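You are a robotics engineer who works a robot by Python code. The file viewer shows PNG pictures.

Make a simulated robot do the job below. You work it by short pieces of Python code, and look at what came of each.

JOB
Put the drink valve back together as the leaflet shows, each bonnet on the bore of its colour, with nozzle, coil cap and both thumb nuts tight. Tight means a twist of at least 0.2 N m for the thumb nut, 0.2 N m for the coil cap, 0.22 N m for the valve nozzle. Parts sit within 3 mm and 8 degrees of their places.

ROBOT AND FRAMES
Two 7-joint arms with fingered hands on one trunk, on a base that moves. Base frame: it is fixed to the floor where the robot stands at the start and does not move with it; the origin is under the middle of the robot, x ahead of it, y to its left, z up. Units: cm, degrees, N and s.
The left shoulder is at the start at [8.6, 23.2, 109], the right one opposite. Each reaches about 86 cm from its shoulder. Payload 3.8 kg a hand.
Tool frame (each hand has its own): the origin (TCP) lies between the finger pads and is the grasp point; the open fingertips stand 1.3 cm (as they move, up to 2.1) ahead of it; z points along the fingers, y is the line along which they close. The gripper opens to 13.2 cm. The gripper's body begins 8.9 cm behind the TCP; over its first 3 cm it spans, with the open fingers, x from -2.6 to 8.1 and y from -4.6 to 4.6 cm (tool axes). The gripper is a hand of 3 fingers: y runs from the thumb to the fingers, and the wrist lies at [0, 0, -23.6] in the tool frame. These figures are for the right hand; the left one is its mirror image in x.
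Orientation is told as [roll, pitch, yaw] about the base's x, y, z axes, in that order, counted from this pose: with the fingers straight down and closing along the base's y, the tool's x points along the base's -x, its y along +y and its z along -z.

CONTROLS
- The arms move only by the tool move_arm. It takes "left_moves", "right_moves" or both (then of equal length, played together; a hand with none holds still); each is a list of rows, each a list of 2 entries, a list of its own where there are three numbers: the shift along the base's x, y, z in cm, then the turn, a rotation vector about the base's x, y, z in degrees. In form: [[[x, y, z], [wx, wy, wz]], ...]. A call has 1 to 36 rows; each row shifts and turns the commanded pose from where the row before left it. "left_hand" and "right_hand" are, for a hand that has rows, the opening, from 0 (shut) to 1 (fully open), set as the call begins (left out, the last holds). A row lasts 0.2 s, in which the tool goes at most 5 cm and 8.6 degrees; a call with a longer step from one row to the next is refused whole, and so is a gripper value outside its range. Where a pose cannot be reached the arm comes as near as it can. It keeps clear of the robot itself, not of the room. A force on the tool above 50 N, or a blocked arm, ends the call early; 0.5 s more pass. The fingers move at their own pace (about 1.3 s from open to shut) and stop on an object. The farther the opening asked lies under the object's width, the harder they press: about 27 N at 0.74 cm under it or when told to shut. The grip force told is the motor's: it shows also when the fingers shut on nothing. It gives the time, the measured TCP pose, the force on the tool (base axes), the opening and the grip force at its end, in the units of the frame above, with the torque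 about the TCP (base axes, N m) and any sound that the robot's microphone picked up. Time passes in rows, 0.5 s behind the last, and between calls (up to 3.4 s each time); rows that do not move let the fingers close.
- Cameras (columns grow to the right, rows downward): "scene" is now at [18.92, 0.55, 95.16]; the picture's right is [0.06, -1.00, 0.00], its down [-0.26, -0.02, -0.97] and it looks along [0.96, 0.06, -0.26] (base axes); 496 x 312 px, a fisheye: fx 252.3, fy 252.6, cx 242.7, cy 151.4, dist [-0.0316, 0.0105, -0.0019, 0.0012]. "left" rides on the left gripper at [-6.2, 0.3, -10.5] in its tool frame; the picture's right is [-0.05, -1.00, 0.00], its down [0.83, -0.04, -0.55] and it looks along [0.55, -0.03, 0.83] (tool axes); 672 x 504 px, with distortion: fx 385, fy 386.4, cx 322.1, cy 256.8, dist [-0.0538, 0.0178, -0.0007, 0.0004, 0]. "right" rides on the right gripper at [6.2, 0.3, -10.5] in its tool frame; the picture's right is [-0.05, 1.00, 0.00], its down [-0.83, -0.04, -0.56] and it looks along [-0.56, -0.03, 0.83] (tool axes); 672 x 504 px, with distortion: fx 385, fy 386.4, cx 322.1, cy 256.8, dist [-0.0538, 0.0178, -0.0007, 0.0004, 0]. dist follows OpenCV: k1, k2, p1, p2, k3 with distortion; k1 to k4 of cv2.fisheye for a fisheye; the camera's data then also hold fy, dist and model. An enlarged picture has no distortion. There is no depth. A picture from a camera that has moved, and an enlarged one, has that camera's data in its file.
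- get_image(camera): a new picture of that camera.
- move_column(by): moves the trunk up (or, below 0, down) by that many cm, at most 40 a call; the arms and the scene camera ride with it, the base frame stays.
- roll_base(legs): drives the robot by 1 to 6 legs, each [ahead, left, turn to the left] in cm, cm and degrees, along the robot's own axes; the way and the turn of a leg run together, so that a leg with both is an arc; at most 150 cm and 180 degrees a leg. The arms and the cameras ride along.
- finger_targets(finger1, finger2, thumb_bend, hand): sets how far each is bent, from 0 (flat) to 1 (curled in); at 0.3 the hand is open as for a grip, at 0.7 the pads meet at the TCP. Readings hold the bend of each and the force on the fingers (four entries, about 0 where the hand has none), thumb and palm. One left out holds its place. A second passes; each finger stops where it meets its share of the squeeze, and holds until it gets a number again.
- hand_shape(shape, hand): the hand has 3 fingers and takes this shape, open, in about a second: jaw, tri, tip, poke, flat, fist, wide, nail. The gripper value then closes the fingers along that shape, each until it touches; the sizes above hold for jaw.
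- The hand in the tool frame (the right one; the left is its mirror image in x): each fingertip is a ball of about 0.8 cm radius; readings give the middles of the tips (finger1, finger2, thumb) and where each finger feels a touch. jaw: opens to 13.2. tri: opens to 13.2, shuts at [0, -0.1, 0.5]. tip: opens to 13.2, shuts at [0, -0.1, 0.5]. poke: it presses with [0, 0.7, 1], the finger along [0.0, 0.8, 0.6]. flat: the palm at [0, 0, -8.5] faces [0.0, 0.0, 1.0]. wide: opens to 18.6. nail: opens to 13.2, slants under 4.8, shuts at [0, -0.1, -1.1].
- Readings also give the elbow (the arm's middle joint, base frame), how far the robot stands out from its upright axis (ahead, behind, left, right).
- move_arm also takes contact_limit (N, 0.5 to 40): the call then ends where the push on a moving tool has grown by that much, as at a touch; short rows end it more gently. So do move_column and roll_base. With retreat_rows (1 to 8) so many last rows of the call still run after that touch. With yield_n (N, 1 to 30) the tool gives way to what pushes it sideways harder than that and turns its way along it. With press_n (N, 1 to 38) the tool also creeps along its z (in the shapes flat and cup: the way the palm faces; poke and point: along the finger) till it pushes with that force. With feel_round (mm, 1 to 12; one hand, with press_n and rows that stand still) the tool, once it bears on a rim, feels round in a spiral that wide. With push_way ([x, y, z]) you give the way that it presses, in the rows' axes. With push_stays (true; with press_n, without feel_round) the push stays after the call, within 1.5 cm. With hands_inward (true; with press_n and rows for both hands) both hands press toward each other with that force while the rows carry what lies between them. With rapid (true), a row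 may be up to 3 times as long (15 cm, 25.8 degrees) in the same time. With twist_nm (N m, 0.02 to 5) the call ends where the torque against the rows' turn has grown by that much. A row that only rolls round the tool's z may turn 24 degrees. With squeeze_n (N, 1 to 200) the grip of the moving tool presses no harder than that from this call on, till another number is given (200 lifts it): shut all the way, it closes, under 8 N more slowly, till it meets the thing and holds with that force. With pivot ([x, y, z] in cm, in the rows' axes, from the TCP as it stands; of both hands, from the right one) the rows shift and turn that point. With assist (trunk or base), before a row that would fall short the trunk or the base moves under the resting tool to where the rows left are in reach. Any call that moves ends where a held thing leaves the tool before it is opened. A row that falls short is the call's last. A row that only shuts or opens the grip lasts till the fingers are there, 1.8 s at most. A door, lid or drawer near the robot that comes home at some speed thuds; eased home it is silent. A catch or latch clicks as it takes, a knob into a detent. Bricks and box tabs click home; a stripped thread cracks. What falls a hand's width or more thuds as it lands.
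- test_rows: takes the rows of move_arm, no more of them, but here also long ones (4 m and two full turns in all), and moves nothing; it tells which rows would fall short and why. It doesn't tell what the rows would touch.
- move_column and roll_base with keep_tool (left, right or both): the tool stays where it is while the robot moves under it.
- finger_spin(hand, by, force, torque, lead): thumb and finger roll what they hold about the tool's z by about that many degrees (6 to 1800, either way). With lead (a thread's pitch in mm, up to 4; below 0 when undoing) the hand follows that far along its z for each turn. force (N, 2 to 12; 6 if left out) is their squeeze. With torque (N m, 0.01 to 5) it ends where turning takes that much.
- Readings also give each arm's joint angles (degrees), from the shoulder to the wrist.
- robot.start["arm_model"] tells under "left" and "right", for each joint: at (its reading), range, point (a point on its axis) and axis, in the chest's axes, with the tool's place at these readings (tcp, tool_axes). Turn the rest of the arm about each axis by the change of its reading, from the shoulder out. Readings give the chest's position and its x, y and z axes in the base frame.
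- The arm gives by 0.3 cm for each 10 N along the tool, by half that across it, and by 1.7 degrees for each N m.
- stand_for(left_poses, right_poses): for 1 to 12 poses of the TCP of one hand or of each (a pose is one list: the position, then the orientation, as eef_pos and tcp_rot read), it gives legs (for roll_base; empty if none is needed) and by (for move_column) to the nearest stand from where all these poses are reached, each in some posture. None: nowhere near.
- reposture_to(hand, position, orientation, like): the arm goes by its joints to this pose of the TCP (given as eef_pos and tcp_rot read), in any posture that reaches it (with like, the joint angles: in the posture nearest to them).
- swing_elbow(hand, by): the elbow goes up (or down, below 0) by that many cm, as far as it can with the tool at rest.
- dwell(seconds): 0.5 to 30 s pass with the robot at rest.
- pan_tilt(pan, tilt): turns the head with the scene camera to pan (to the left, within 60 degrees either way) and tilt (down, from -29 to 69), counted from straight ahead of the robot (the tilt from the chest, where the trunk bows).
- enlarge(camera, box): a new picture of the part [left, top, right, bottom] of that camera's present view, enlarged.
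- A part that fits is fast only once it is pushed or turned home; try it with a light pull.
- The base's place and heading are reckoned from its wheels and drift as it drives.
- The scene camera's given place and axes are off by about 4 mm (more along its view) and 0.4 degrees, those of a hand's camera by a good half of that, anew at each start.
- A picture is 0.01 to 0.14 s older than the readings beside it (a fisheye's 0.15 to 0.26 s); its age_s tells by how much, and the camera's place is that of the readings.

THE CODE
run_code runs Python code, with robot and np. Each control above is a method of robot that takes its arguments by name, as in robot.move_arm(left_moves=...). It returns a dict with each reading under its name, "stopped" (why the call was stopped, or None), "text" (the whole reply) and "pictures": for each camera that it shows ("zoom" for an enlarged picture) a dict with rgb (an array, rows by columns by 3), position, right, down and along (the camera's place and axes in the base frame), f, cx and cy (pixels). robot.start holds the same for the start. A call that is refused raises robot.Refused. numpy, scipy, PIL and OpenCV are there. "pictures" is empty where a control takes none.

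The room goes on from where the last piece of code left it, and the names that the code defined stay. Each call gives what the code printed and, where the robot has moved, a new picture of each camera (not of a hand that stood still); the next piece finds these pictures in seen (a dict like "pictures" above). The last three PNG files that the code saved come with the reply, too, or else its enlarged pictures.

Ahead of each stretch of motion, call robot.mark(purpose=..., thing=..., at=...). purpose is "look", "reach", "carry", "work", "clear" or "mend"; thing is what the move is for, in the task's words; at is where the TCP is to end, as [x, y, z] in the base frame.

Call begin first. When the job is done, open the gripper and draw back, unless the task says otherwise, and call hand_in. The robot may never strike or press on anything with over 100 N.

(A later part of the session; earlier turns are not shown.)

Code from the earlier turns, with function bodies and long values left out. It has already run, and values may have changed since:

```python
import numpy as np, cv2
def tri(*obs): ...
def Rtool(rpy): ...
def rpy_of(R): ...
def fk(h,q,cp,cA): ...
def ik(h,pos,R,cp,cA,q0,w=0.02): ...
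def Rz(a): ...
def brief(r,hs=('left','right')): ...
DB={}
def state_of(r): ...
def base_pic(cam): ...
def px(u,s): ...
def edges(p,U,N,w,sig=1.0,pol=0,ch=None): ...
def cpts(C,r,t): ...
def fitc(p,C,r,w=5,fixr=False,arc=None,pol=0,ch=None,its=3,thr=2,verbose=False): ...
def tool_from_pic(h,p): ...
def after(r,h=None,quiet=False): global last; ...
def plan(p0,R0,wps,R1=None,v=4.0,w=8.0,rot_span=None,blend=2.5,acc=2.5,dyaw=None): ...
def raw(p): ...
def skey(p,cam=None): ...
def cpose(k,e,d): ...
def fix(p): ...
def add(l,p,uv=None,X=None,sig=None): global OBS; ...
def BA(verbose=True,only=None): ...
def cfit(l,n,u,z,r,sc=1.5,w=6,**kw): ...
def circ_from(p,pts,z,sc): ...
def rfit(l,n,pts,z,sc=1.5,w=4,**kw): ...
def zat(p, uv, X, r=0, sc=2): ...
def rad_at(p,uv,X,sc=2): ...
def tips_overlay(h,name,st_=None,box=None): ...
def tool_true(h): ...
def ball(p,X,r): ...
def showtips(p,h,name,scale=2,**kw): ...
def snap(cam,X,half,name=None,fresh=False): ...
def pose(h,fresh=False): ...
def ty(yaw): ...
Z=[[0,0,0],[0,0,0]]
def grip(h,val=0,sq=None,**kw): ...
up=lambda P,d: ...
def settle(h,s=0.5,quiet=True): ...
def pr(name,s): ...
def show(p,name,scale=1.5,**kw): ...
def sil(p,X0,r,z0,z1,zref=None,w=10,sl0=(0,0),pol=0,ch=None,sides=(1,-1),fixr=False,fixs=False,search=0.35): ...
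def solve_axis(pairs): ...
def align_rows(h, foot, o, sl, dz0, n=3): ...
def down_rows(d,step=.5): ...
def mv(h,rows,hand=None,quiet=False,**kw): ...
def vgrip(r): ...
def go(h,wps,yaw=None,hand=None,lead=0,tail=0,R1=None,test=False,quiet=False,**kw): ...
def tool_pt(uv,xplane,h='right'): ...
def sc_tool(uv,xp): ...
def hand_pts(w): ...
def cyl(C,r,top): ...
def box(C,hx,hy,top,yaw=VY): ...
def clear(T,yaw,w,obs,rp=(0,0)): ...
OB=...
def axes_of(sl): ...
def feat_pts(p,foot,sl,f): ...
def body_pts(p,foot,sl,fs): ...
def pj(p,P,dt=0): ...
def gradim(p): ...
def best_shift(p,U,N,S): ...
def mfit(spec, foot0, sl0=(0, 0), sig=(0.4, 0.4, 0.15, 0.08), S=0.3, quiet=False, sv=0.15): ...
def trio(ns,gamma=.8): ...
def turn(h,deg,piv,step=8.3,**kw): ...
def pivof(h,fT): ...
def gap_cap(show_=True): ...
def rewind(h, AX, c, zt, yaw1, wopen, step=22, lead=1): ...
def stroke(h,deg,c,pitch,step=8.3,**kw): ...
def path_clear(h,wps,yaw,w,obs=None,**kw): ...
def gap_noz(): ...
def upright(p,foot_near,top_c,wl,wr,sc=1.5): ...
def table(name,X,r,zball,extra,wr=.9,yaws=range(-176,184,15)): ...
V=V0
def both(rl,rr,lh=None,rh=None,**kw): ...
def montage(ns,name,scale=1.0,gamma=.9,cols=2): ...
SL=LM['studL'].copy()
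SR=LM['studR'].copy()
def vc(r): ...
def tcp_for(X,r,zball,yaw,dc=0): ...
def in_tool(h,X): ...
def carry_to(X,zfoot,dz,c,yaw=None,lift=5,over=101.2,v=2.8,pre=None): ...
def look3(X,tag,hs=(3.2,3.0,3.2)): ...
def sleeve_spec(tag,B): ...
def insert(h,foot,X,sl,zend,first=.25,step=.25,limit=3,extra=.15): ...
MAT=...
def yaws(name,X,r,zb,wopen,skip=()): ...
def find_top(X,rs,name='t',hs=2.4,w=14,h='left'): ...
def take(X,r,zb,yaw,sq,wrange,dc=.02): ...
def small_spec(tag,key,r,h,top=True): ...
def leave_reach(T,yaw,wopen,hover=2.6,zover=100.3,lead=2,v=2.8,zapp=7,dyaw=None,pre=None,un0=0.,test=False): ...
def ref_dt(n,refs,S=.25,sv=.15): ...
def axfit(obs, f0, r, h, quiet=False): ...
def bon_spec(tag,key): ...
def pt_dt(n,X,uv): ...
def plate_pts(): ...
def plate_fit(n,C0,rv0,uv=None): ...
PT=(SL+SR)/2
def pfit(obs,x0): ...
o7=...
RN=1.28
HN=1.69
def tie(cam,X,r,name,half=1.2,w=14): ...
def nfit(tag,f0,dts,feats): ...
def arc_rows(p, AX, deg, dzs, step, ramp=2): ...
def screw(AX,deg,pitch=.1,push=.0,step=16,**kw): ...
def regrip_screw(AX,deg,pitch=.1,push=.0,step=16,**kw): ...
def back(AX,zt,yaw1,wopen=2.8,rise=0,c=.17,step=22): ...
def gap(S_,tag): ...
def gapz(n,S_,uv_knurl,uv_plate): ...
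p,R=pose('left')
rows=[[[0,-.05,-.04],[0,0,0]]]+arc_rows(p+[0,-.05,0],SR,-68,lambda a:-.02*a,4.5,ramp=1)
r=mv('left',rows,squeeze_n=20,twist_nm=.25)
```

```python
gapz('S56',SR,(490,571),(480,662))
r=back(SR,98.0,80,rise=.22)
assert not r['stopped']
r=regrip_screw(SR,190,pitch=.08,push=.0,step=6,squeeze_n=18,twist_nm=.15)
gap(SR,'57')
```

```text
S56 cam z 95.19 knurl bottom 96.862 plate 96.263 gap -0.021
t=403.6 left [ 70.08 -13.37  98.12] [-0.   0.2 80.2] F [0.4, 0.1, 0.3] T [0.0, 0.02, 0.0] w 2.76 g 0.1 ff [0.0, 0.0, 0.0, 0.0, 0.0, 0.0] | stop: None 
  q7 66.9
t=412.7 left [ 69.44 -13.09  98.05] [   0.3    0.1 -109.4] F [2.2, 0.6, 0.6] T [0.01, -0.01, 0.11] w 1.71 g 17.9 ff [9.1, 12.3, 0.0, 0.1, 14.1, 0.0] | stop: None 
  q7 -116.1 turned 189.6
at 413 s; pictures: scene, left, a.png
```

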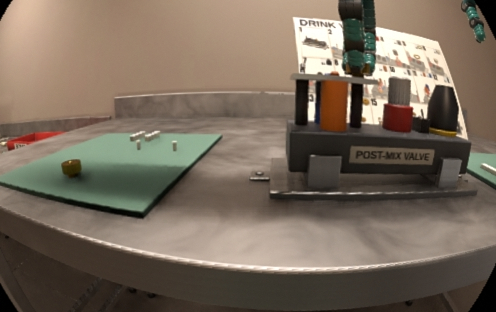

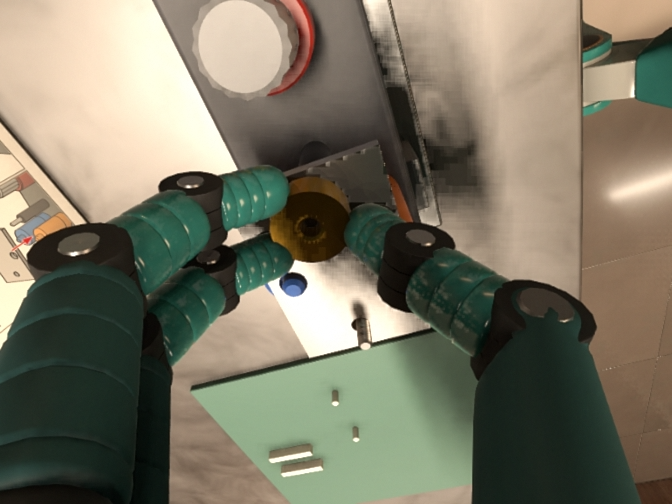

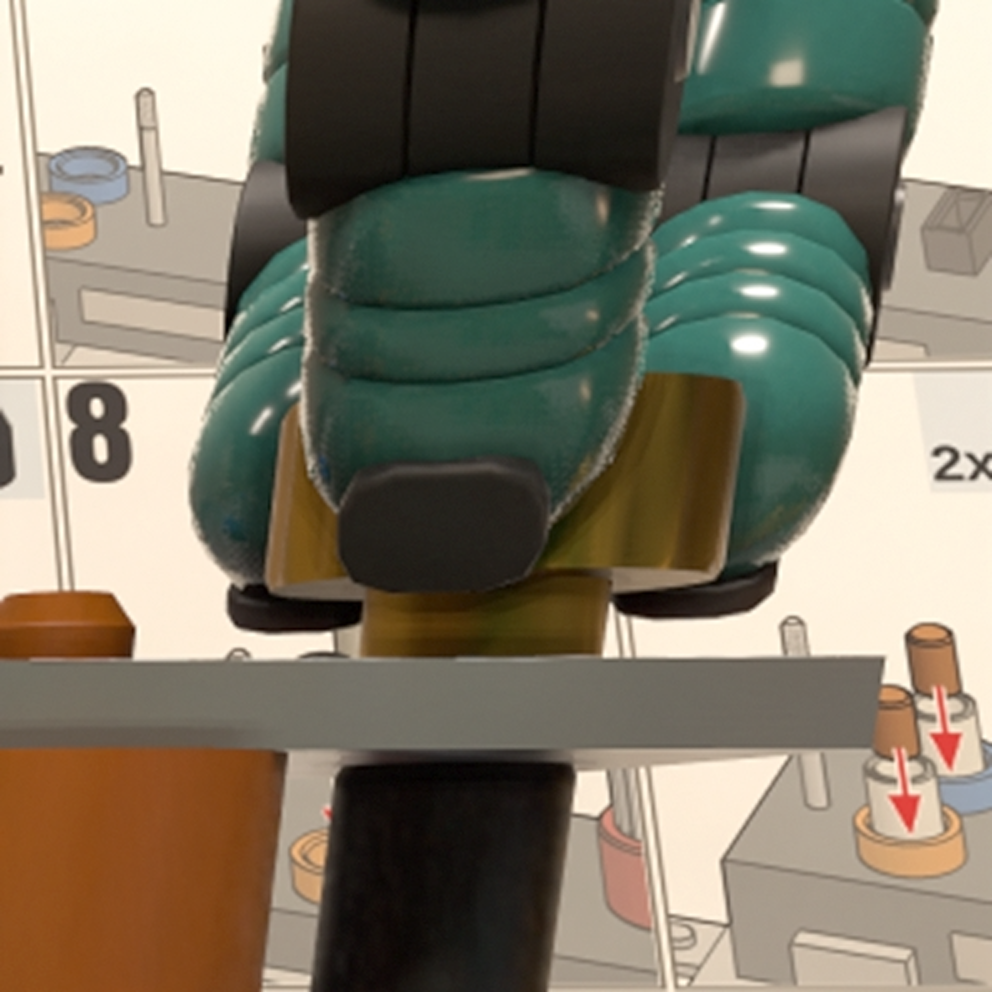

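```python
p,R=pose('left')
rows=arc_rows(p,SR,-45,lambda a:0,2.2,ramp=0)+[Z]*2
r=mv('left',rows,squeeze_n=24,twist_nm=.18); print(r['left_joint angles']); print(r['text'][:600])
```

```text
t=419.4 left [ 69.84 -12.84  97.97] [  -0.1    0.4 -153.9] F [6.1, 2.7, -0.2] T [0.01, -0.02, 0.32] w 1.68 g 24.2 ff [13.8, 16.9, 0.1, 0.1, 20.4, 0.1] | stop: None 
[125.9, 30.5, -65.9, 87.5, -79.6, 101.4, -160.9]
time_s: 419.4
left_eef_pos: [69.79, -12.85, 98.02]
left_tcp_rot: [-0.1, 0.5, -154.0]
left_contact_force: [6.1, 2.7, -0.2]
left_mean force: [5.53, 1.61, -0.07]
left_torque: [0.01, -0.02, 0.32]
left_width: 1.68
left_grasp_force: 24.2
left_shape: tip
left_bend: [0.63, 0.67, 0.66]
left_finger forces: [13.8, 16.9, 0.1, 0.1, 20.4, 0.1]
left_fingertips: [[-1.21, 1.95, 0.48], [1.17, 1.29, 0.44], [-0.02, -1.5, 0.37]]
left_touch: [[-0.92, 1.51, 0.53], [0.74, 1.14, 0.4], [-0.06, -0.96, 0.27]]
left_joint angles: [125.9, 30.5, -65.9, 87.5, -79.6, 101.4, -160.9]
left_elbow: [63.34, 15.76, 115.33]
right_eef_
at 419 s; pictures: scene, left
```

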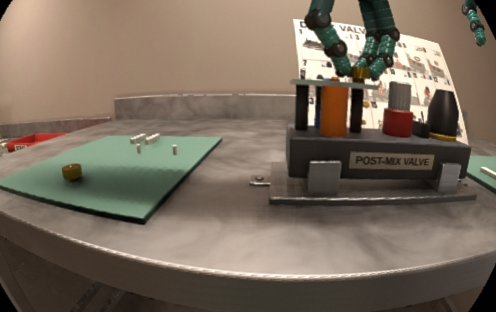

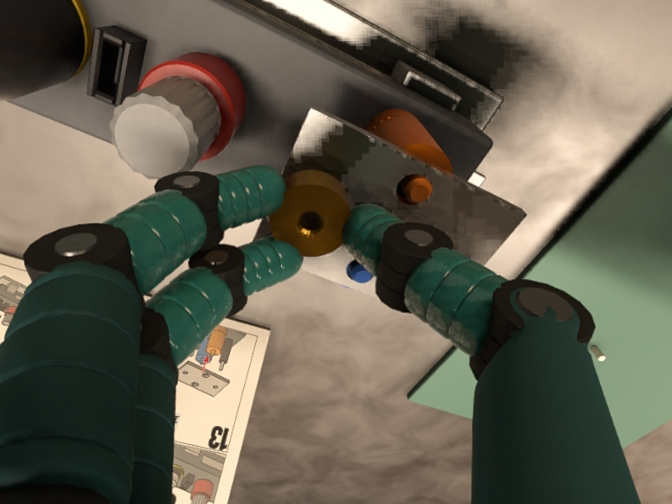

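```python
X=np.array([61.58,17.85,87.47]); YN=20.
T=tcp_for(X,RN,X[2]-.36,YN)
p0,R=pose('left'); y0=rpy_of(R)[2]
d0=np.array([-.05,-.15,.25]); p1=p0+d0; Hh=up(T,2.8); d=(Hh-p1)[:2]; d/=np.linalg.norm(d)
W=[np.r_[p1[:2],101.],np.r_[p1[:2]+d*9,101.],up(T,7),Hh]
rows=[Z,[d0.tolist(),[0,0,0]]]+plan(p1,R,W,Rtool([0,0,YN]),v=2.8,blend=1.8,rot_span=(1,3),dyaw=YN-y0)+[Z]
print(len(rows),robot.test_rows(left_moves=rows)['text'])
robot.mark(purpose='reach',thing='second thumb nut',at=T.round(1).tolist())
r=mv('left',rows,hand=2.9/13.2)
base_pic('right')
snap('scene',np.r_[PT[:2],95.5],5.5,'S58v'); show(DB['S58v'],'b.png',2,gamma=.8)
snap('right',np.r_[PT[:2],96],5,'R58'); show(DB['R58'],'c.png',1.5,gamma=.8)
f=find_top(X,[(0,1.273,None),(0,.423,None)],hs=2.6); show(DB['t'],'a.png',1.5,gamma=.7);
```

```text
30 every row is in reach
left fingertips at the last pose, as now bent (base frame): [[61.9, 19.8, 90.1], [59.8, 18.4, 90.1], [61.8, 16.2, 90.2]]
t=427.1 left [61.28 17.61 90.57] [ 0.1 -0.4 19.2] F [-0.6, -0.9, 0.1] T [-0.02, 0.0, -0.01] w 3.02 g 0.1 ff [0.0, 0.1, 0.1, 0.0, 0.1, 0.1] | stop: None 
foot [61.576 17.831 87.47 ] +- [0. 0. 0.] tilt [0. 0.] +- [0. 0.]
 q [('t', 'part', 0.96)] dcam [[0.0, 0.0, -0.0]]
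moved [-0.   -0.02  0.  ]
at 427 s; pictures: scene, left, b.png, c.png, a.png
```

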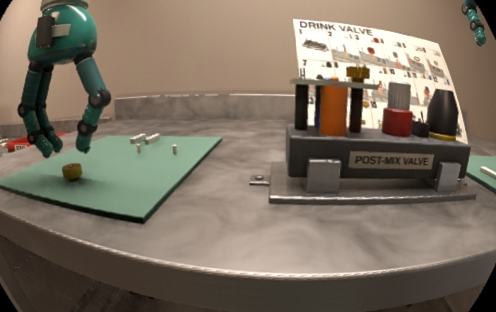

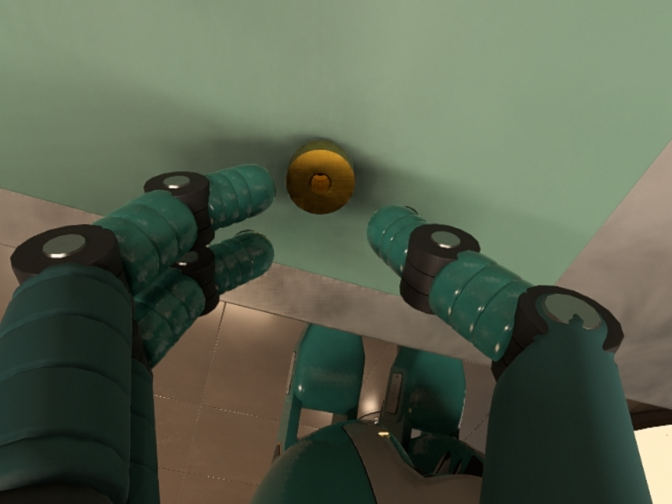

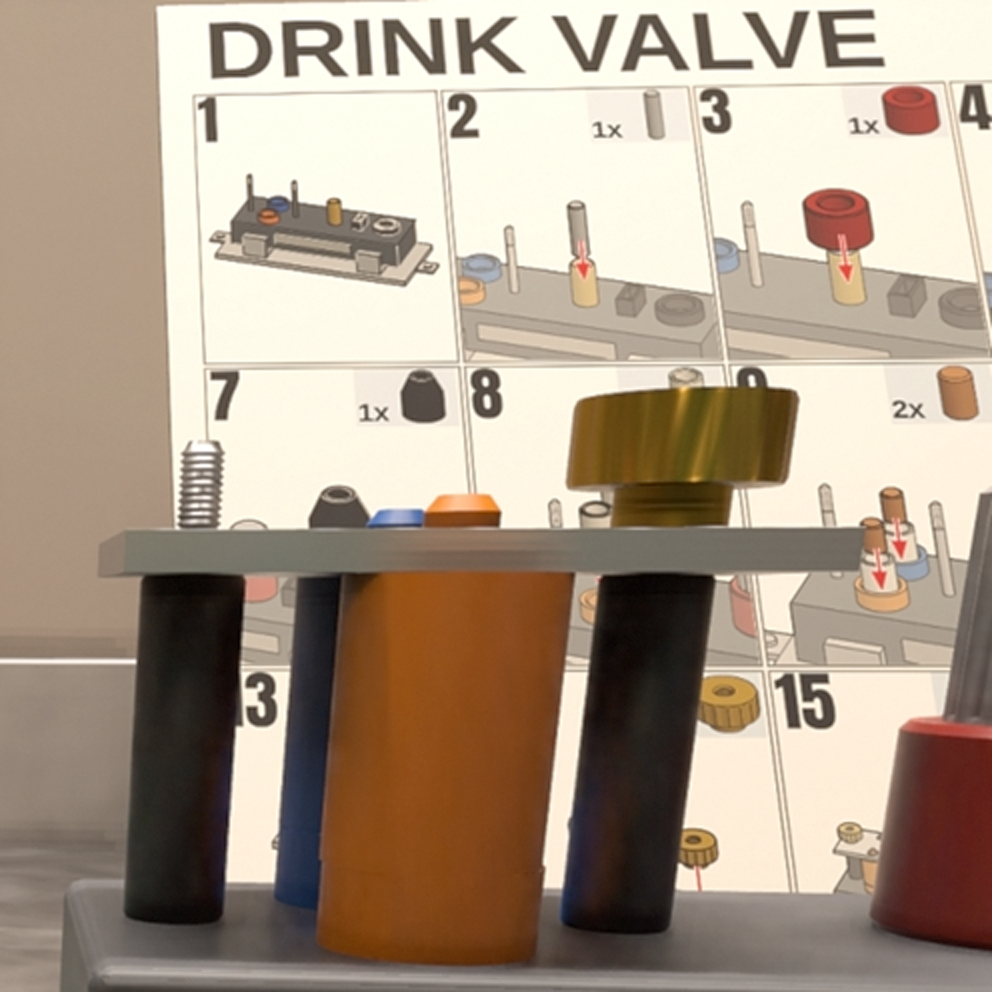

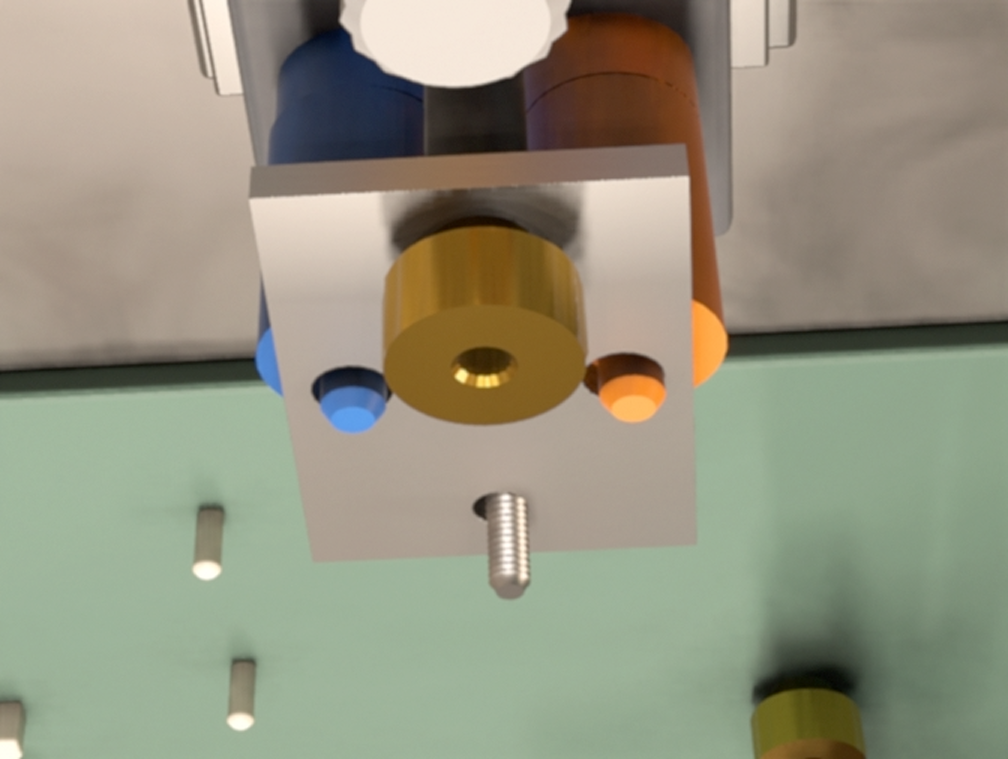

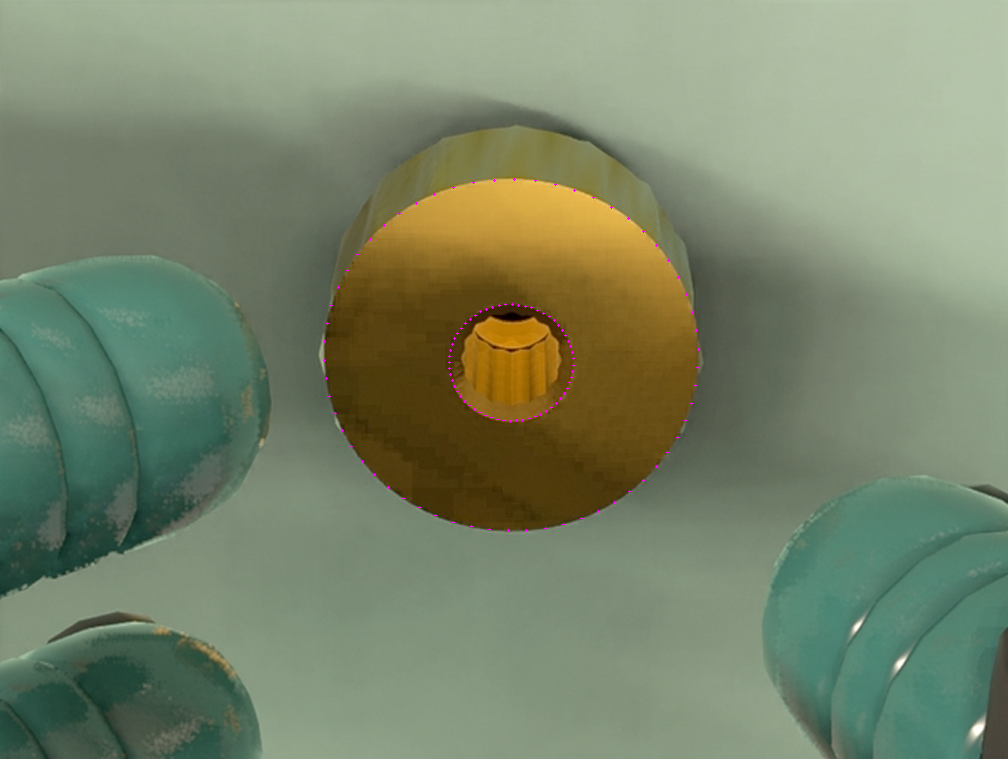

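```python
Xp=f.copy()
dz=take(Xp,RN,Xp[2]-.38,YN,6,(1.5,2.3),dc=0)
pL=snap('left',Xp,2.6,'t2'); f2=find_top(Xp,[(0,1.273,[(-50,60),(140,230)]),(0,.423,None)],hs=2.6); off=in_tool('left',f2-[0,0,HN]); print(off.round(2))
assert np.linalg.norm(off[:2])<.45
MAT.pop('nutB')
p,R=pose('left'); Y0=177.
H=np.r_[SL[:2],97.42+.4]-Rtool([0,0,Y0])@off
d=(H-p)[:2]; d/=np.linalg.norm(d)
W=[up(p,4),np.r_[H[:2]-d*10,H[2]+1.2],np.r_[H[:2],H[2]+1.2],H]
kw=dict(yaw=Y0,v=2.8,tail=2,blend=1.8,rot_span=(1,3),dyaw=Y0-rpy_of(R)[2])
go('left',W,test=True,**kw)
o8={**o7,'nutR':cyl(SR,1.33,97.9)}
path_clear('left',W,Y0,1.9,obs={**o8,'studL':V['studL'],'body':OB['body']},v=2.8,blend=1.8,rot_span=(1,3),dyaw=kw['dyaw'])
```

```text
t=429.1 left [61.7  17.6  87.69] [ 0.1  0.2 19.8] F [0.0, -0.1, -0.2] T [0.02, 0.01, -0.01] w 3.02 g 0.1 ff [0.1, 0.1, 0.0, 0.0, 0.0, 0.0] | stop: None 
t=430.1 left [61.7  17.61 87.7 ] [ 0.   0.2 19.8] F [0.2, -0.3, 0.3] T [0.01, 0.0, 0.0] w 1.89 g 3.9 ff [2.7, 1.4, 0.0, 0.1, 4.1, 0.0] | stop: None 
  tips [[-1.17, 1.59, 0.51], [1.15, 1.63, 0.54], [0.0, -1.85, 0.4]] [('left_touch', [[-0.78, 1.01, 0.47], [0.83, 1.16, 0.46], [-0.03, -1.08, 0.44]])]
foot [61.554 17.739 87.47 ] +- [0. 0. 0.] tilt [0. 0.] +- [0. 0.]
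 q [('t', 'part', 0.91)] dcam [[0.0, 0.0, -0.0]]
moved [-0.02 -0.09  0.  ]
[0.09 0.17 1.92]
26 every row is in reach
left fingertips at the last pose, as now bent (base frame): [[67.9, -8.7, 99.1], [70.3, -8.8, 99.1], [69.3, -5.3, 99.2]]
24 rows; min clearance (1.66, 'studL', [69.2, -7.1, 99.7], 177)
at 430 s; pictures: scene, left, 916_zoom.png, 917_zoom.png
```

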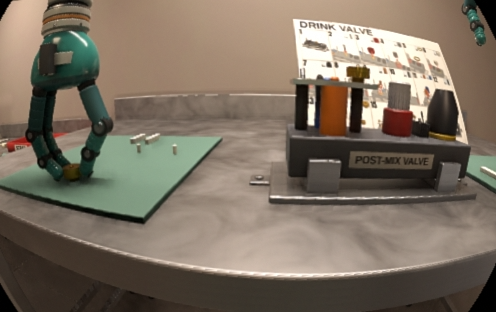

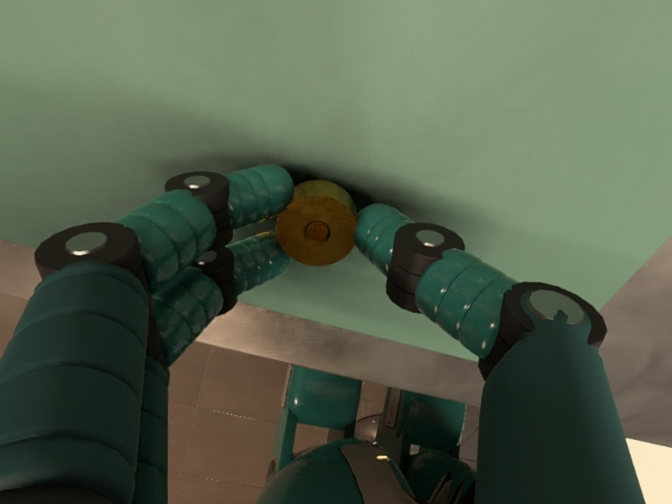

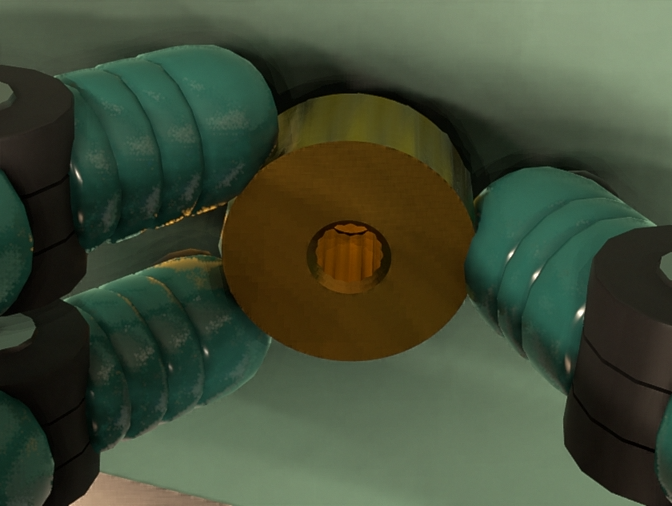

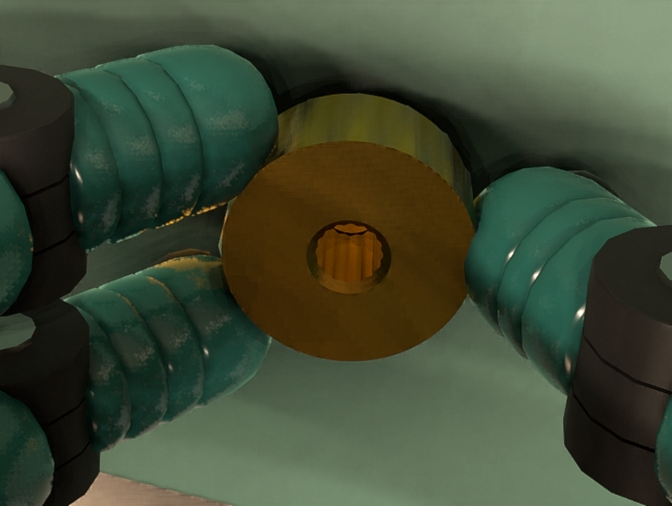

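```python
robot.mark(purpose='carry',thing='second thumb nut onto the left stud',at=(H-[0,0,1.3]).round(1).tolist())
r=go('left',W,**kw); base_pic('right'); print(r['left_joint angles'])
f0=np.r_[SL[:2],97.82]
ns=look3(f0+[0,0,.4],'59',hs=(2.8,3,3)); trio(ns)
```

```text
t=435.6 left [69.24 -7.12 99.52] [  0.1  -0.1 176.9] F [0.1, -0.1, -1.2] T [-0.04, -0.01, -0.01] w 1.73 g 4.4 ff [2.7, 1.6, 0.1, 0.0, 4.0, 0.0] | stop: None 
[146.7, 44.4, -95.0, 96.1, -58.0, 81.1, 160.3]
at 436 s; pictures: scene, left, a.png, b.png, c.png
```

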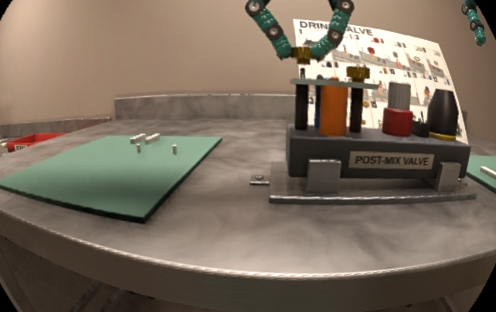

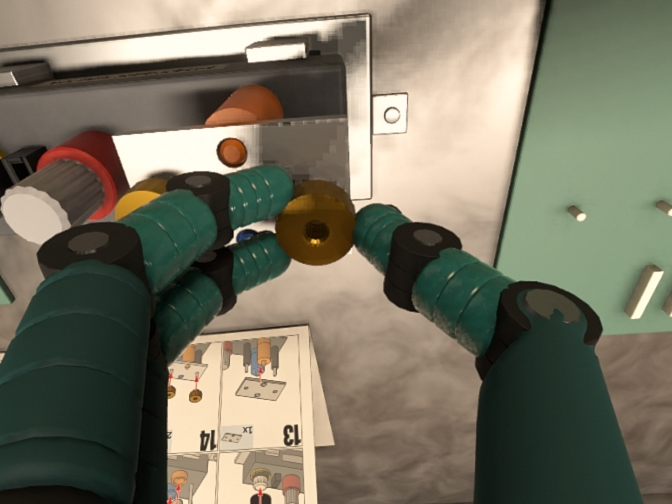

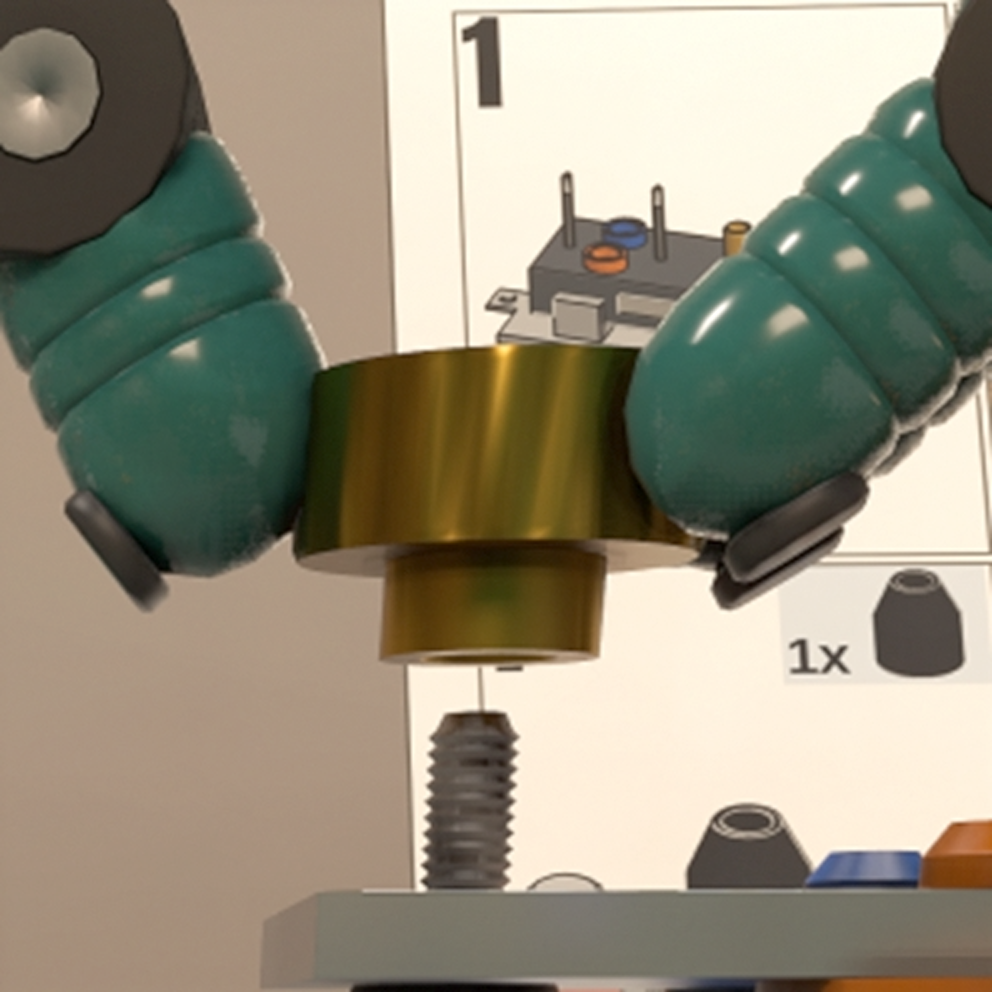

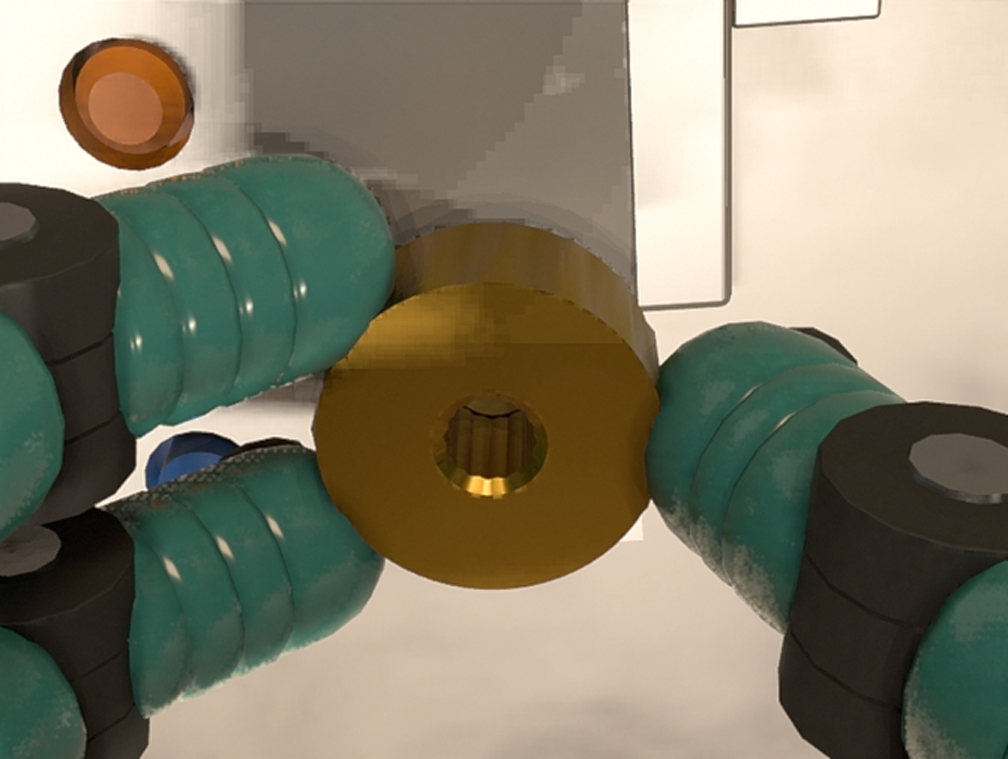

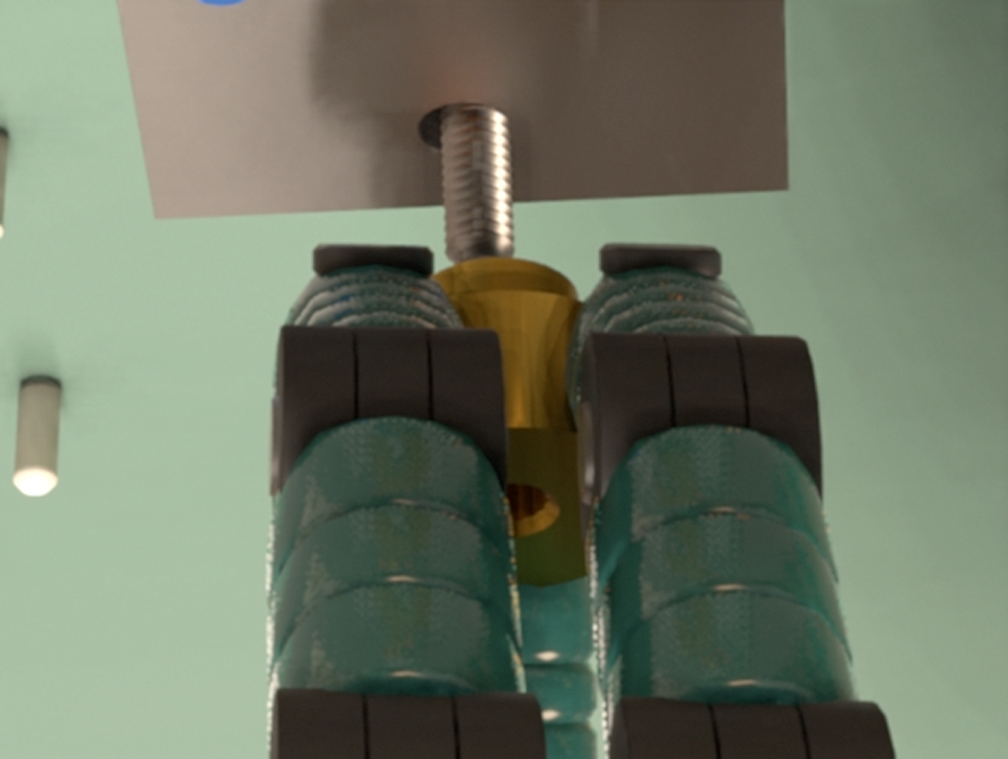

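```python
pt_dt('S59',SL,(478,713)); pt_dt('R59',np.r_[SL[:2],97.25],(479.5,243))
obs=[('S59',('p',0),(489,657)),('S59',('s',.7),(380,650)),('S59',('s',.7),(600,645)),('S59',('s',1.285),(293,550)),('R59',('p',HN),(509,510)),('R59',('s',.7),(579,300))]
foot,sl=axfit(obs,f0,1.28,HN); print((foot-SL).round(3))
feats={'S59':[('s',.7,.05,.5),('c',0,.7,[(-80,80),(100,260)]),('c',.62,1.285,[(-60,60)]),('c',HN,1.273,[(-50,40)])],
       'L59':[('c',HN,1.273,[(-50,60),(140,230)]),('c',HN,.423,[(0,360)]),('c',.62,1.285,[(-50,30)])]}
f2,s2=nfit('59',foot,{'S59':DB['S59']['dt'],'L59':np.zeros(3)},feats); print((f2-SL).round(3))
```

```text
S59 dt [ 0.   -0.   -0.05]
R59 dt [ 0.03 -0.04 -0.08]
foot [69.179 -7.286 97.765] +- [0.02 0.01 0.01] tilt [-1.8   1.34] +- [0.7 1.1] res [-0.   -0.    0.01 -0.   -0.01 -0.01  0.   -0.   -0.01  0.  ]
[-0.11  -0.044  0.346]
foot [69.231 -7.28  97.749] tilt [-0.64 -1.47] [('S59', 0.58), ('L59', 0.8)]
[-0.057 -0.038  0.33 ]
at 436 s; pictures: none, as the robot has not moved
```

```python
foot=np.array([69.18,-7.283,97.755])
r=insert('left',foot,SL,np.zeros(2),96.35,first=.12,step=.16,limit=2.5,extra=0)
gap(SL,'60')
```

```text
t=438.4 left [69.38 -7.04 98.42] [  0.1  -0.  177. ] F [0.7, 0.2, 0.9] T [-0.01, 0.02, -0.04] w 1.83 g 5.6 ff [3.1, 2.1, 0.0, 0.1, 4.6, 0.0] | stop: stopped in row 11 (left hand): the force on the tool changed by as much as was asked; the commanded pose now lies on the row's line, as far along as the tool got 
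sank 1.11 of 1.41
at 438 s; pictures: scene, left, a.png
```

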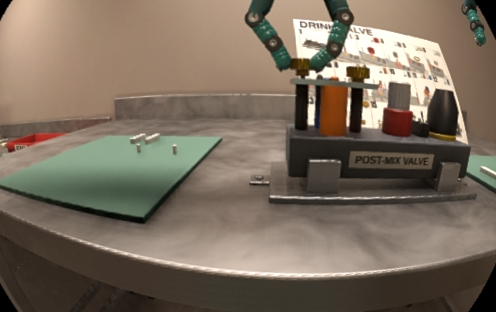

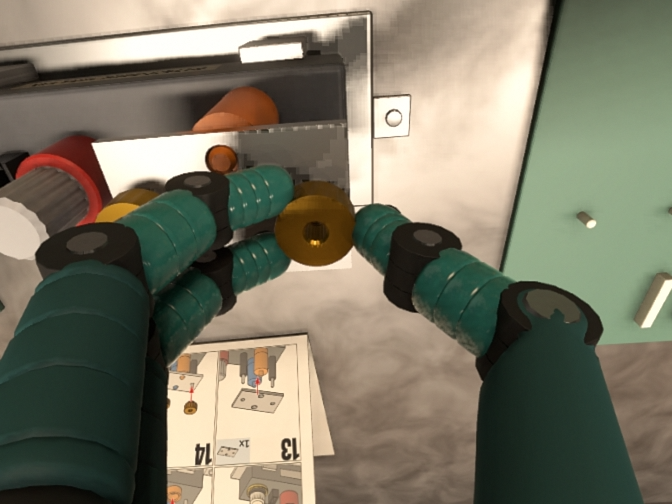

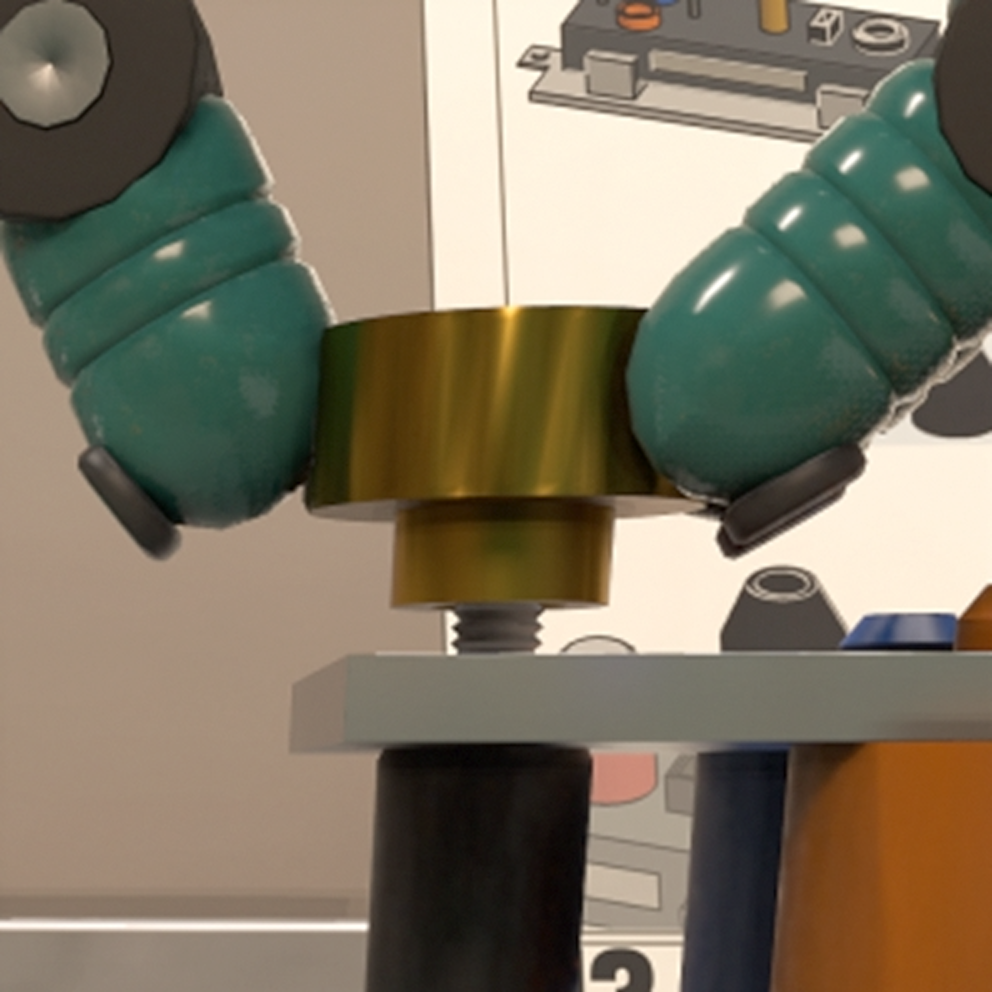

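```python
gapz('S60',SL,(505,497),(500,652))
p,R=pose('left')
print(robot.test_rows(left_moves=arc_rows(p,SL,-330,lambda a:0,16))['text'])
robot.mark(purpose='work',thing='screw the second thumb nut down',at=[69.29,-7.24,98.05])
r=screw(SL,330,push=.09,step=14,squeeze_n=8,twist_nm=.15)
gap(SL,'61')
```

```text
S60 cam z 95.45 knurl bottom 97.232 plate 96.259 gap 0.353
every row is in reach
left fingertips at the last pose, as now bent (base frame): [[68.8, -9.1, 97.9], [71.0, -8.0, 97.9], [68.3, -5.4, 98.0]]
t=444.0 left [69.23 -7.09 98.28] [   0.3   -0.1 -153.1] F [1.4, -0.7, -0.7] T [-0.02, 0.0, 0.03] w 1.82 g 5.9 ff [3.9, 2.8, 0.0, 0.0, 4.9, 0.0] | stop: None 
  q7 -160.5 turned 330.1
at 444 s; pictures: scene, left, a.png
```

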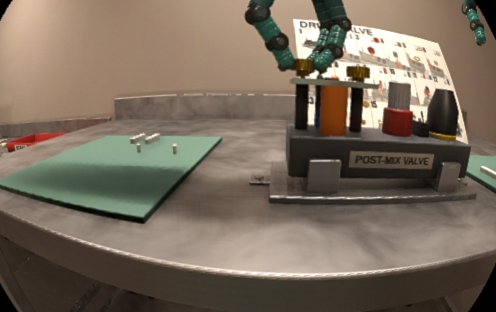

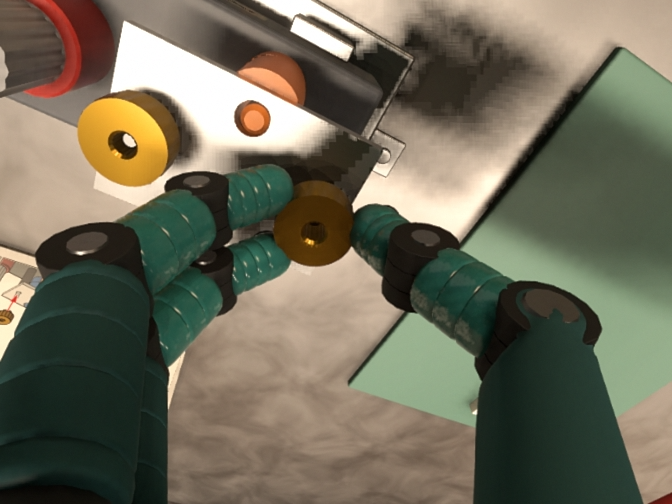

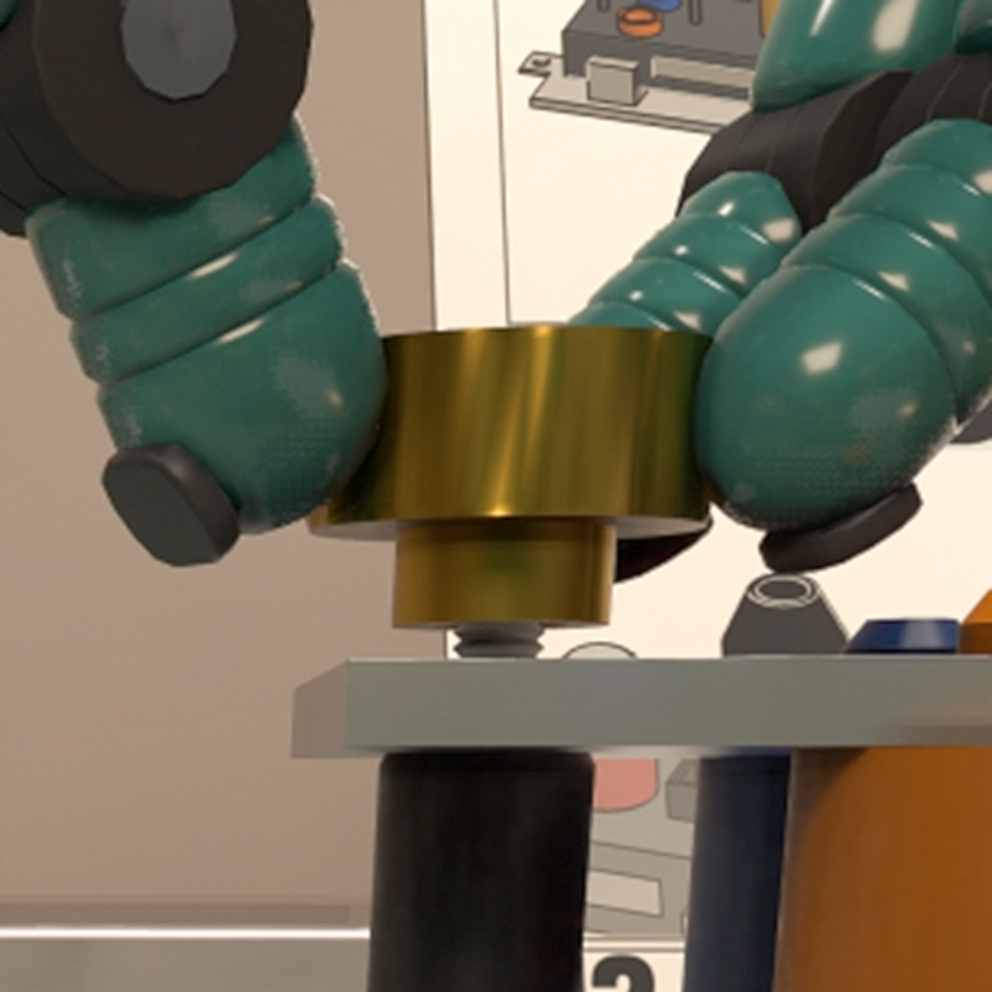

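```python
gapz('S61',SL,(505,517),(500,658))
for zt in (98.22,98.15):
    r=back(SL,zt,179)
    assert not r['stopped']
    r=regrip_screw(SL,336,pitch=.11,push=.02,step=17,squeeze_n=8,twist_nm=.12)
    assert not r['stopped']
gap(SL,'62')
```

```text
S61 cam z 95.43 knurl bottom 97.143 plate 96.252 gap 0.271
t=448.9 left [69.2  -7.03 98.25] [ -0.2  -0.  179.3] F [0.1, 0.1, 0.2] T [0.01, 0.01, -0.01] w 2.73 g 0.0 ff [0.0, 0.0, 0.0, 0.1, 0.0, 0.0] | stop: None 
  q7 160.4
t=454.6 left [69.09 -7.04 98.02] [  -0.2    0.  -157.1] F [-0.1, -1.7, -0.4] T [0.0, 0.0, 0.01] w 1.85 g 7.6 ff [4.3, 4.8, 0.0, 0.0, 6.6, 0.1] | stop: None 
  q7 -164.1 turned 336.4
t=459.4 left [69.33 -7.16 98.24] [  0.1   0.2 179.5] F [0.3, 0.0, 0.1] T [-0.01, 0.0, 0.01] w 2.74 g 0.0 ff [0.0, 0.1, 0.1, 0.1, 0.0, 0.1] | stop: None 
  q7 160.6
t=465.0 left [69.35 -7.05 98.03] [   0.2   -0.  -156.7] F [0.9, -0.7, 1.5] T [0.02, -0.03, 0.05] w 1.78 g 8.2 ff [3.9, 4.9, 0.0, 0.1, 7.1, 0.1] | stop: None 
  q7 -163.9 turned 336.2
at 465 s; pictures: scene, left, a.png
```

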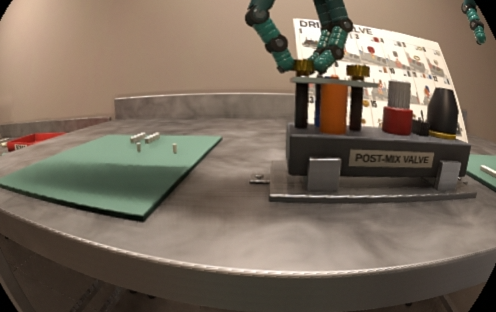

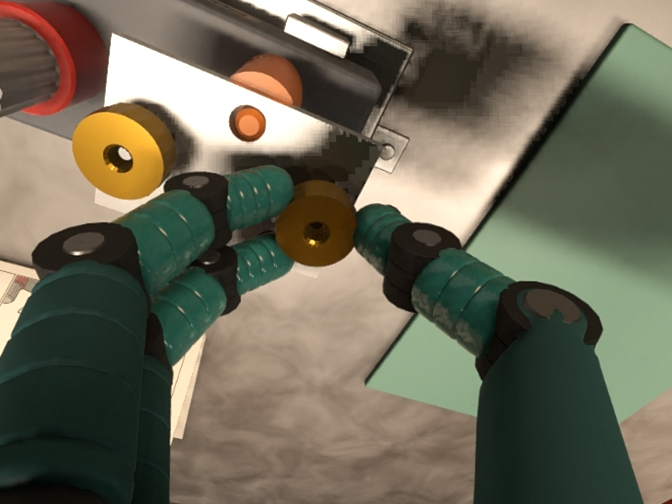

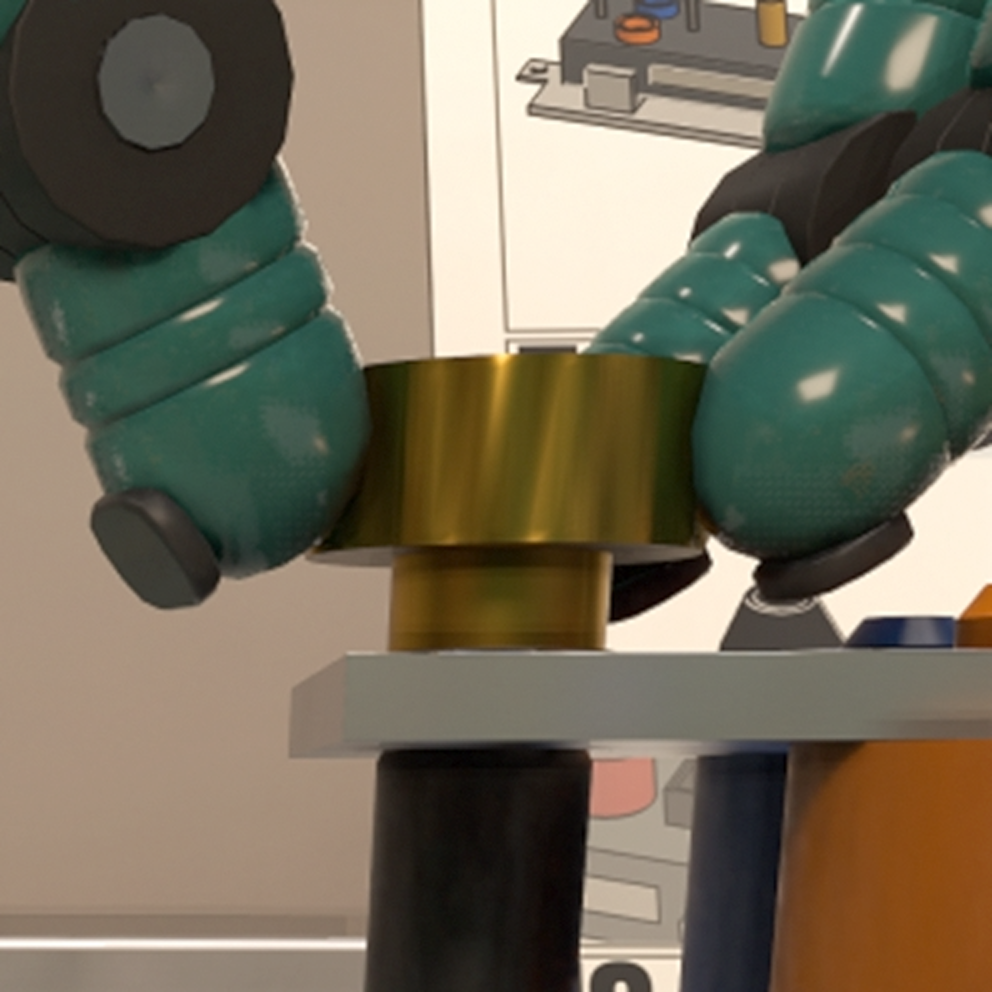

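```python
gapz('S62',SL,(500,544),(500,651))
r=back(SL,98.05,179,rise=.18)
assert not r['stopped']
r=regrip_screw(SL,336,pitch=.1,push=.0,step=15,squeeze_n=9,twist_nm=.12)
gap(SL,'63')
```

```text
S62 cam z 95.34 knurl bottom 97.003 plate 96.303 gap 0.08
t=469.8 left [69.12 -7.18 98.02] [ -0.   -0.2 179.3] F [-0.3, 0.6, 0.6] T [0.0, -0.03, 0.0] w 2.68 g 0.1 ff [0.0, 0.1, 0.0, 0.1, 0.0, 0.0] | stop: None 
  q7 160.4
t=475.6 left [69.19 -7.08 98.02] [  -0.3   -0.  -157.3] F [-3.2, -1.4, 0.3] T [0.02, 0.02, 0.02] w 1.8 g 8.7 ff [5.2, 5.1, 0.0, 0.0, 8.4, 0.0] | stop: None 
  q7 -164.5 turned 336.6
at 476 s; pictures: scene, a.png
```

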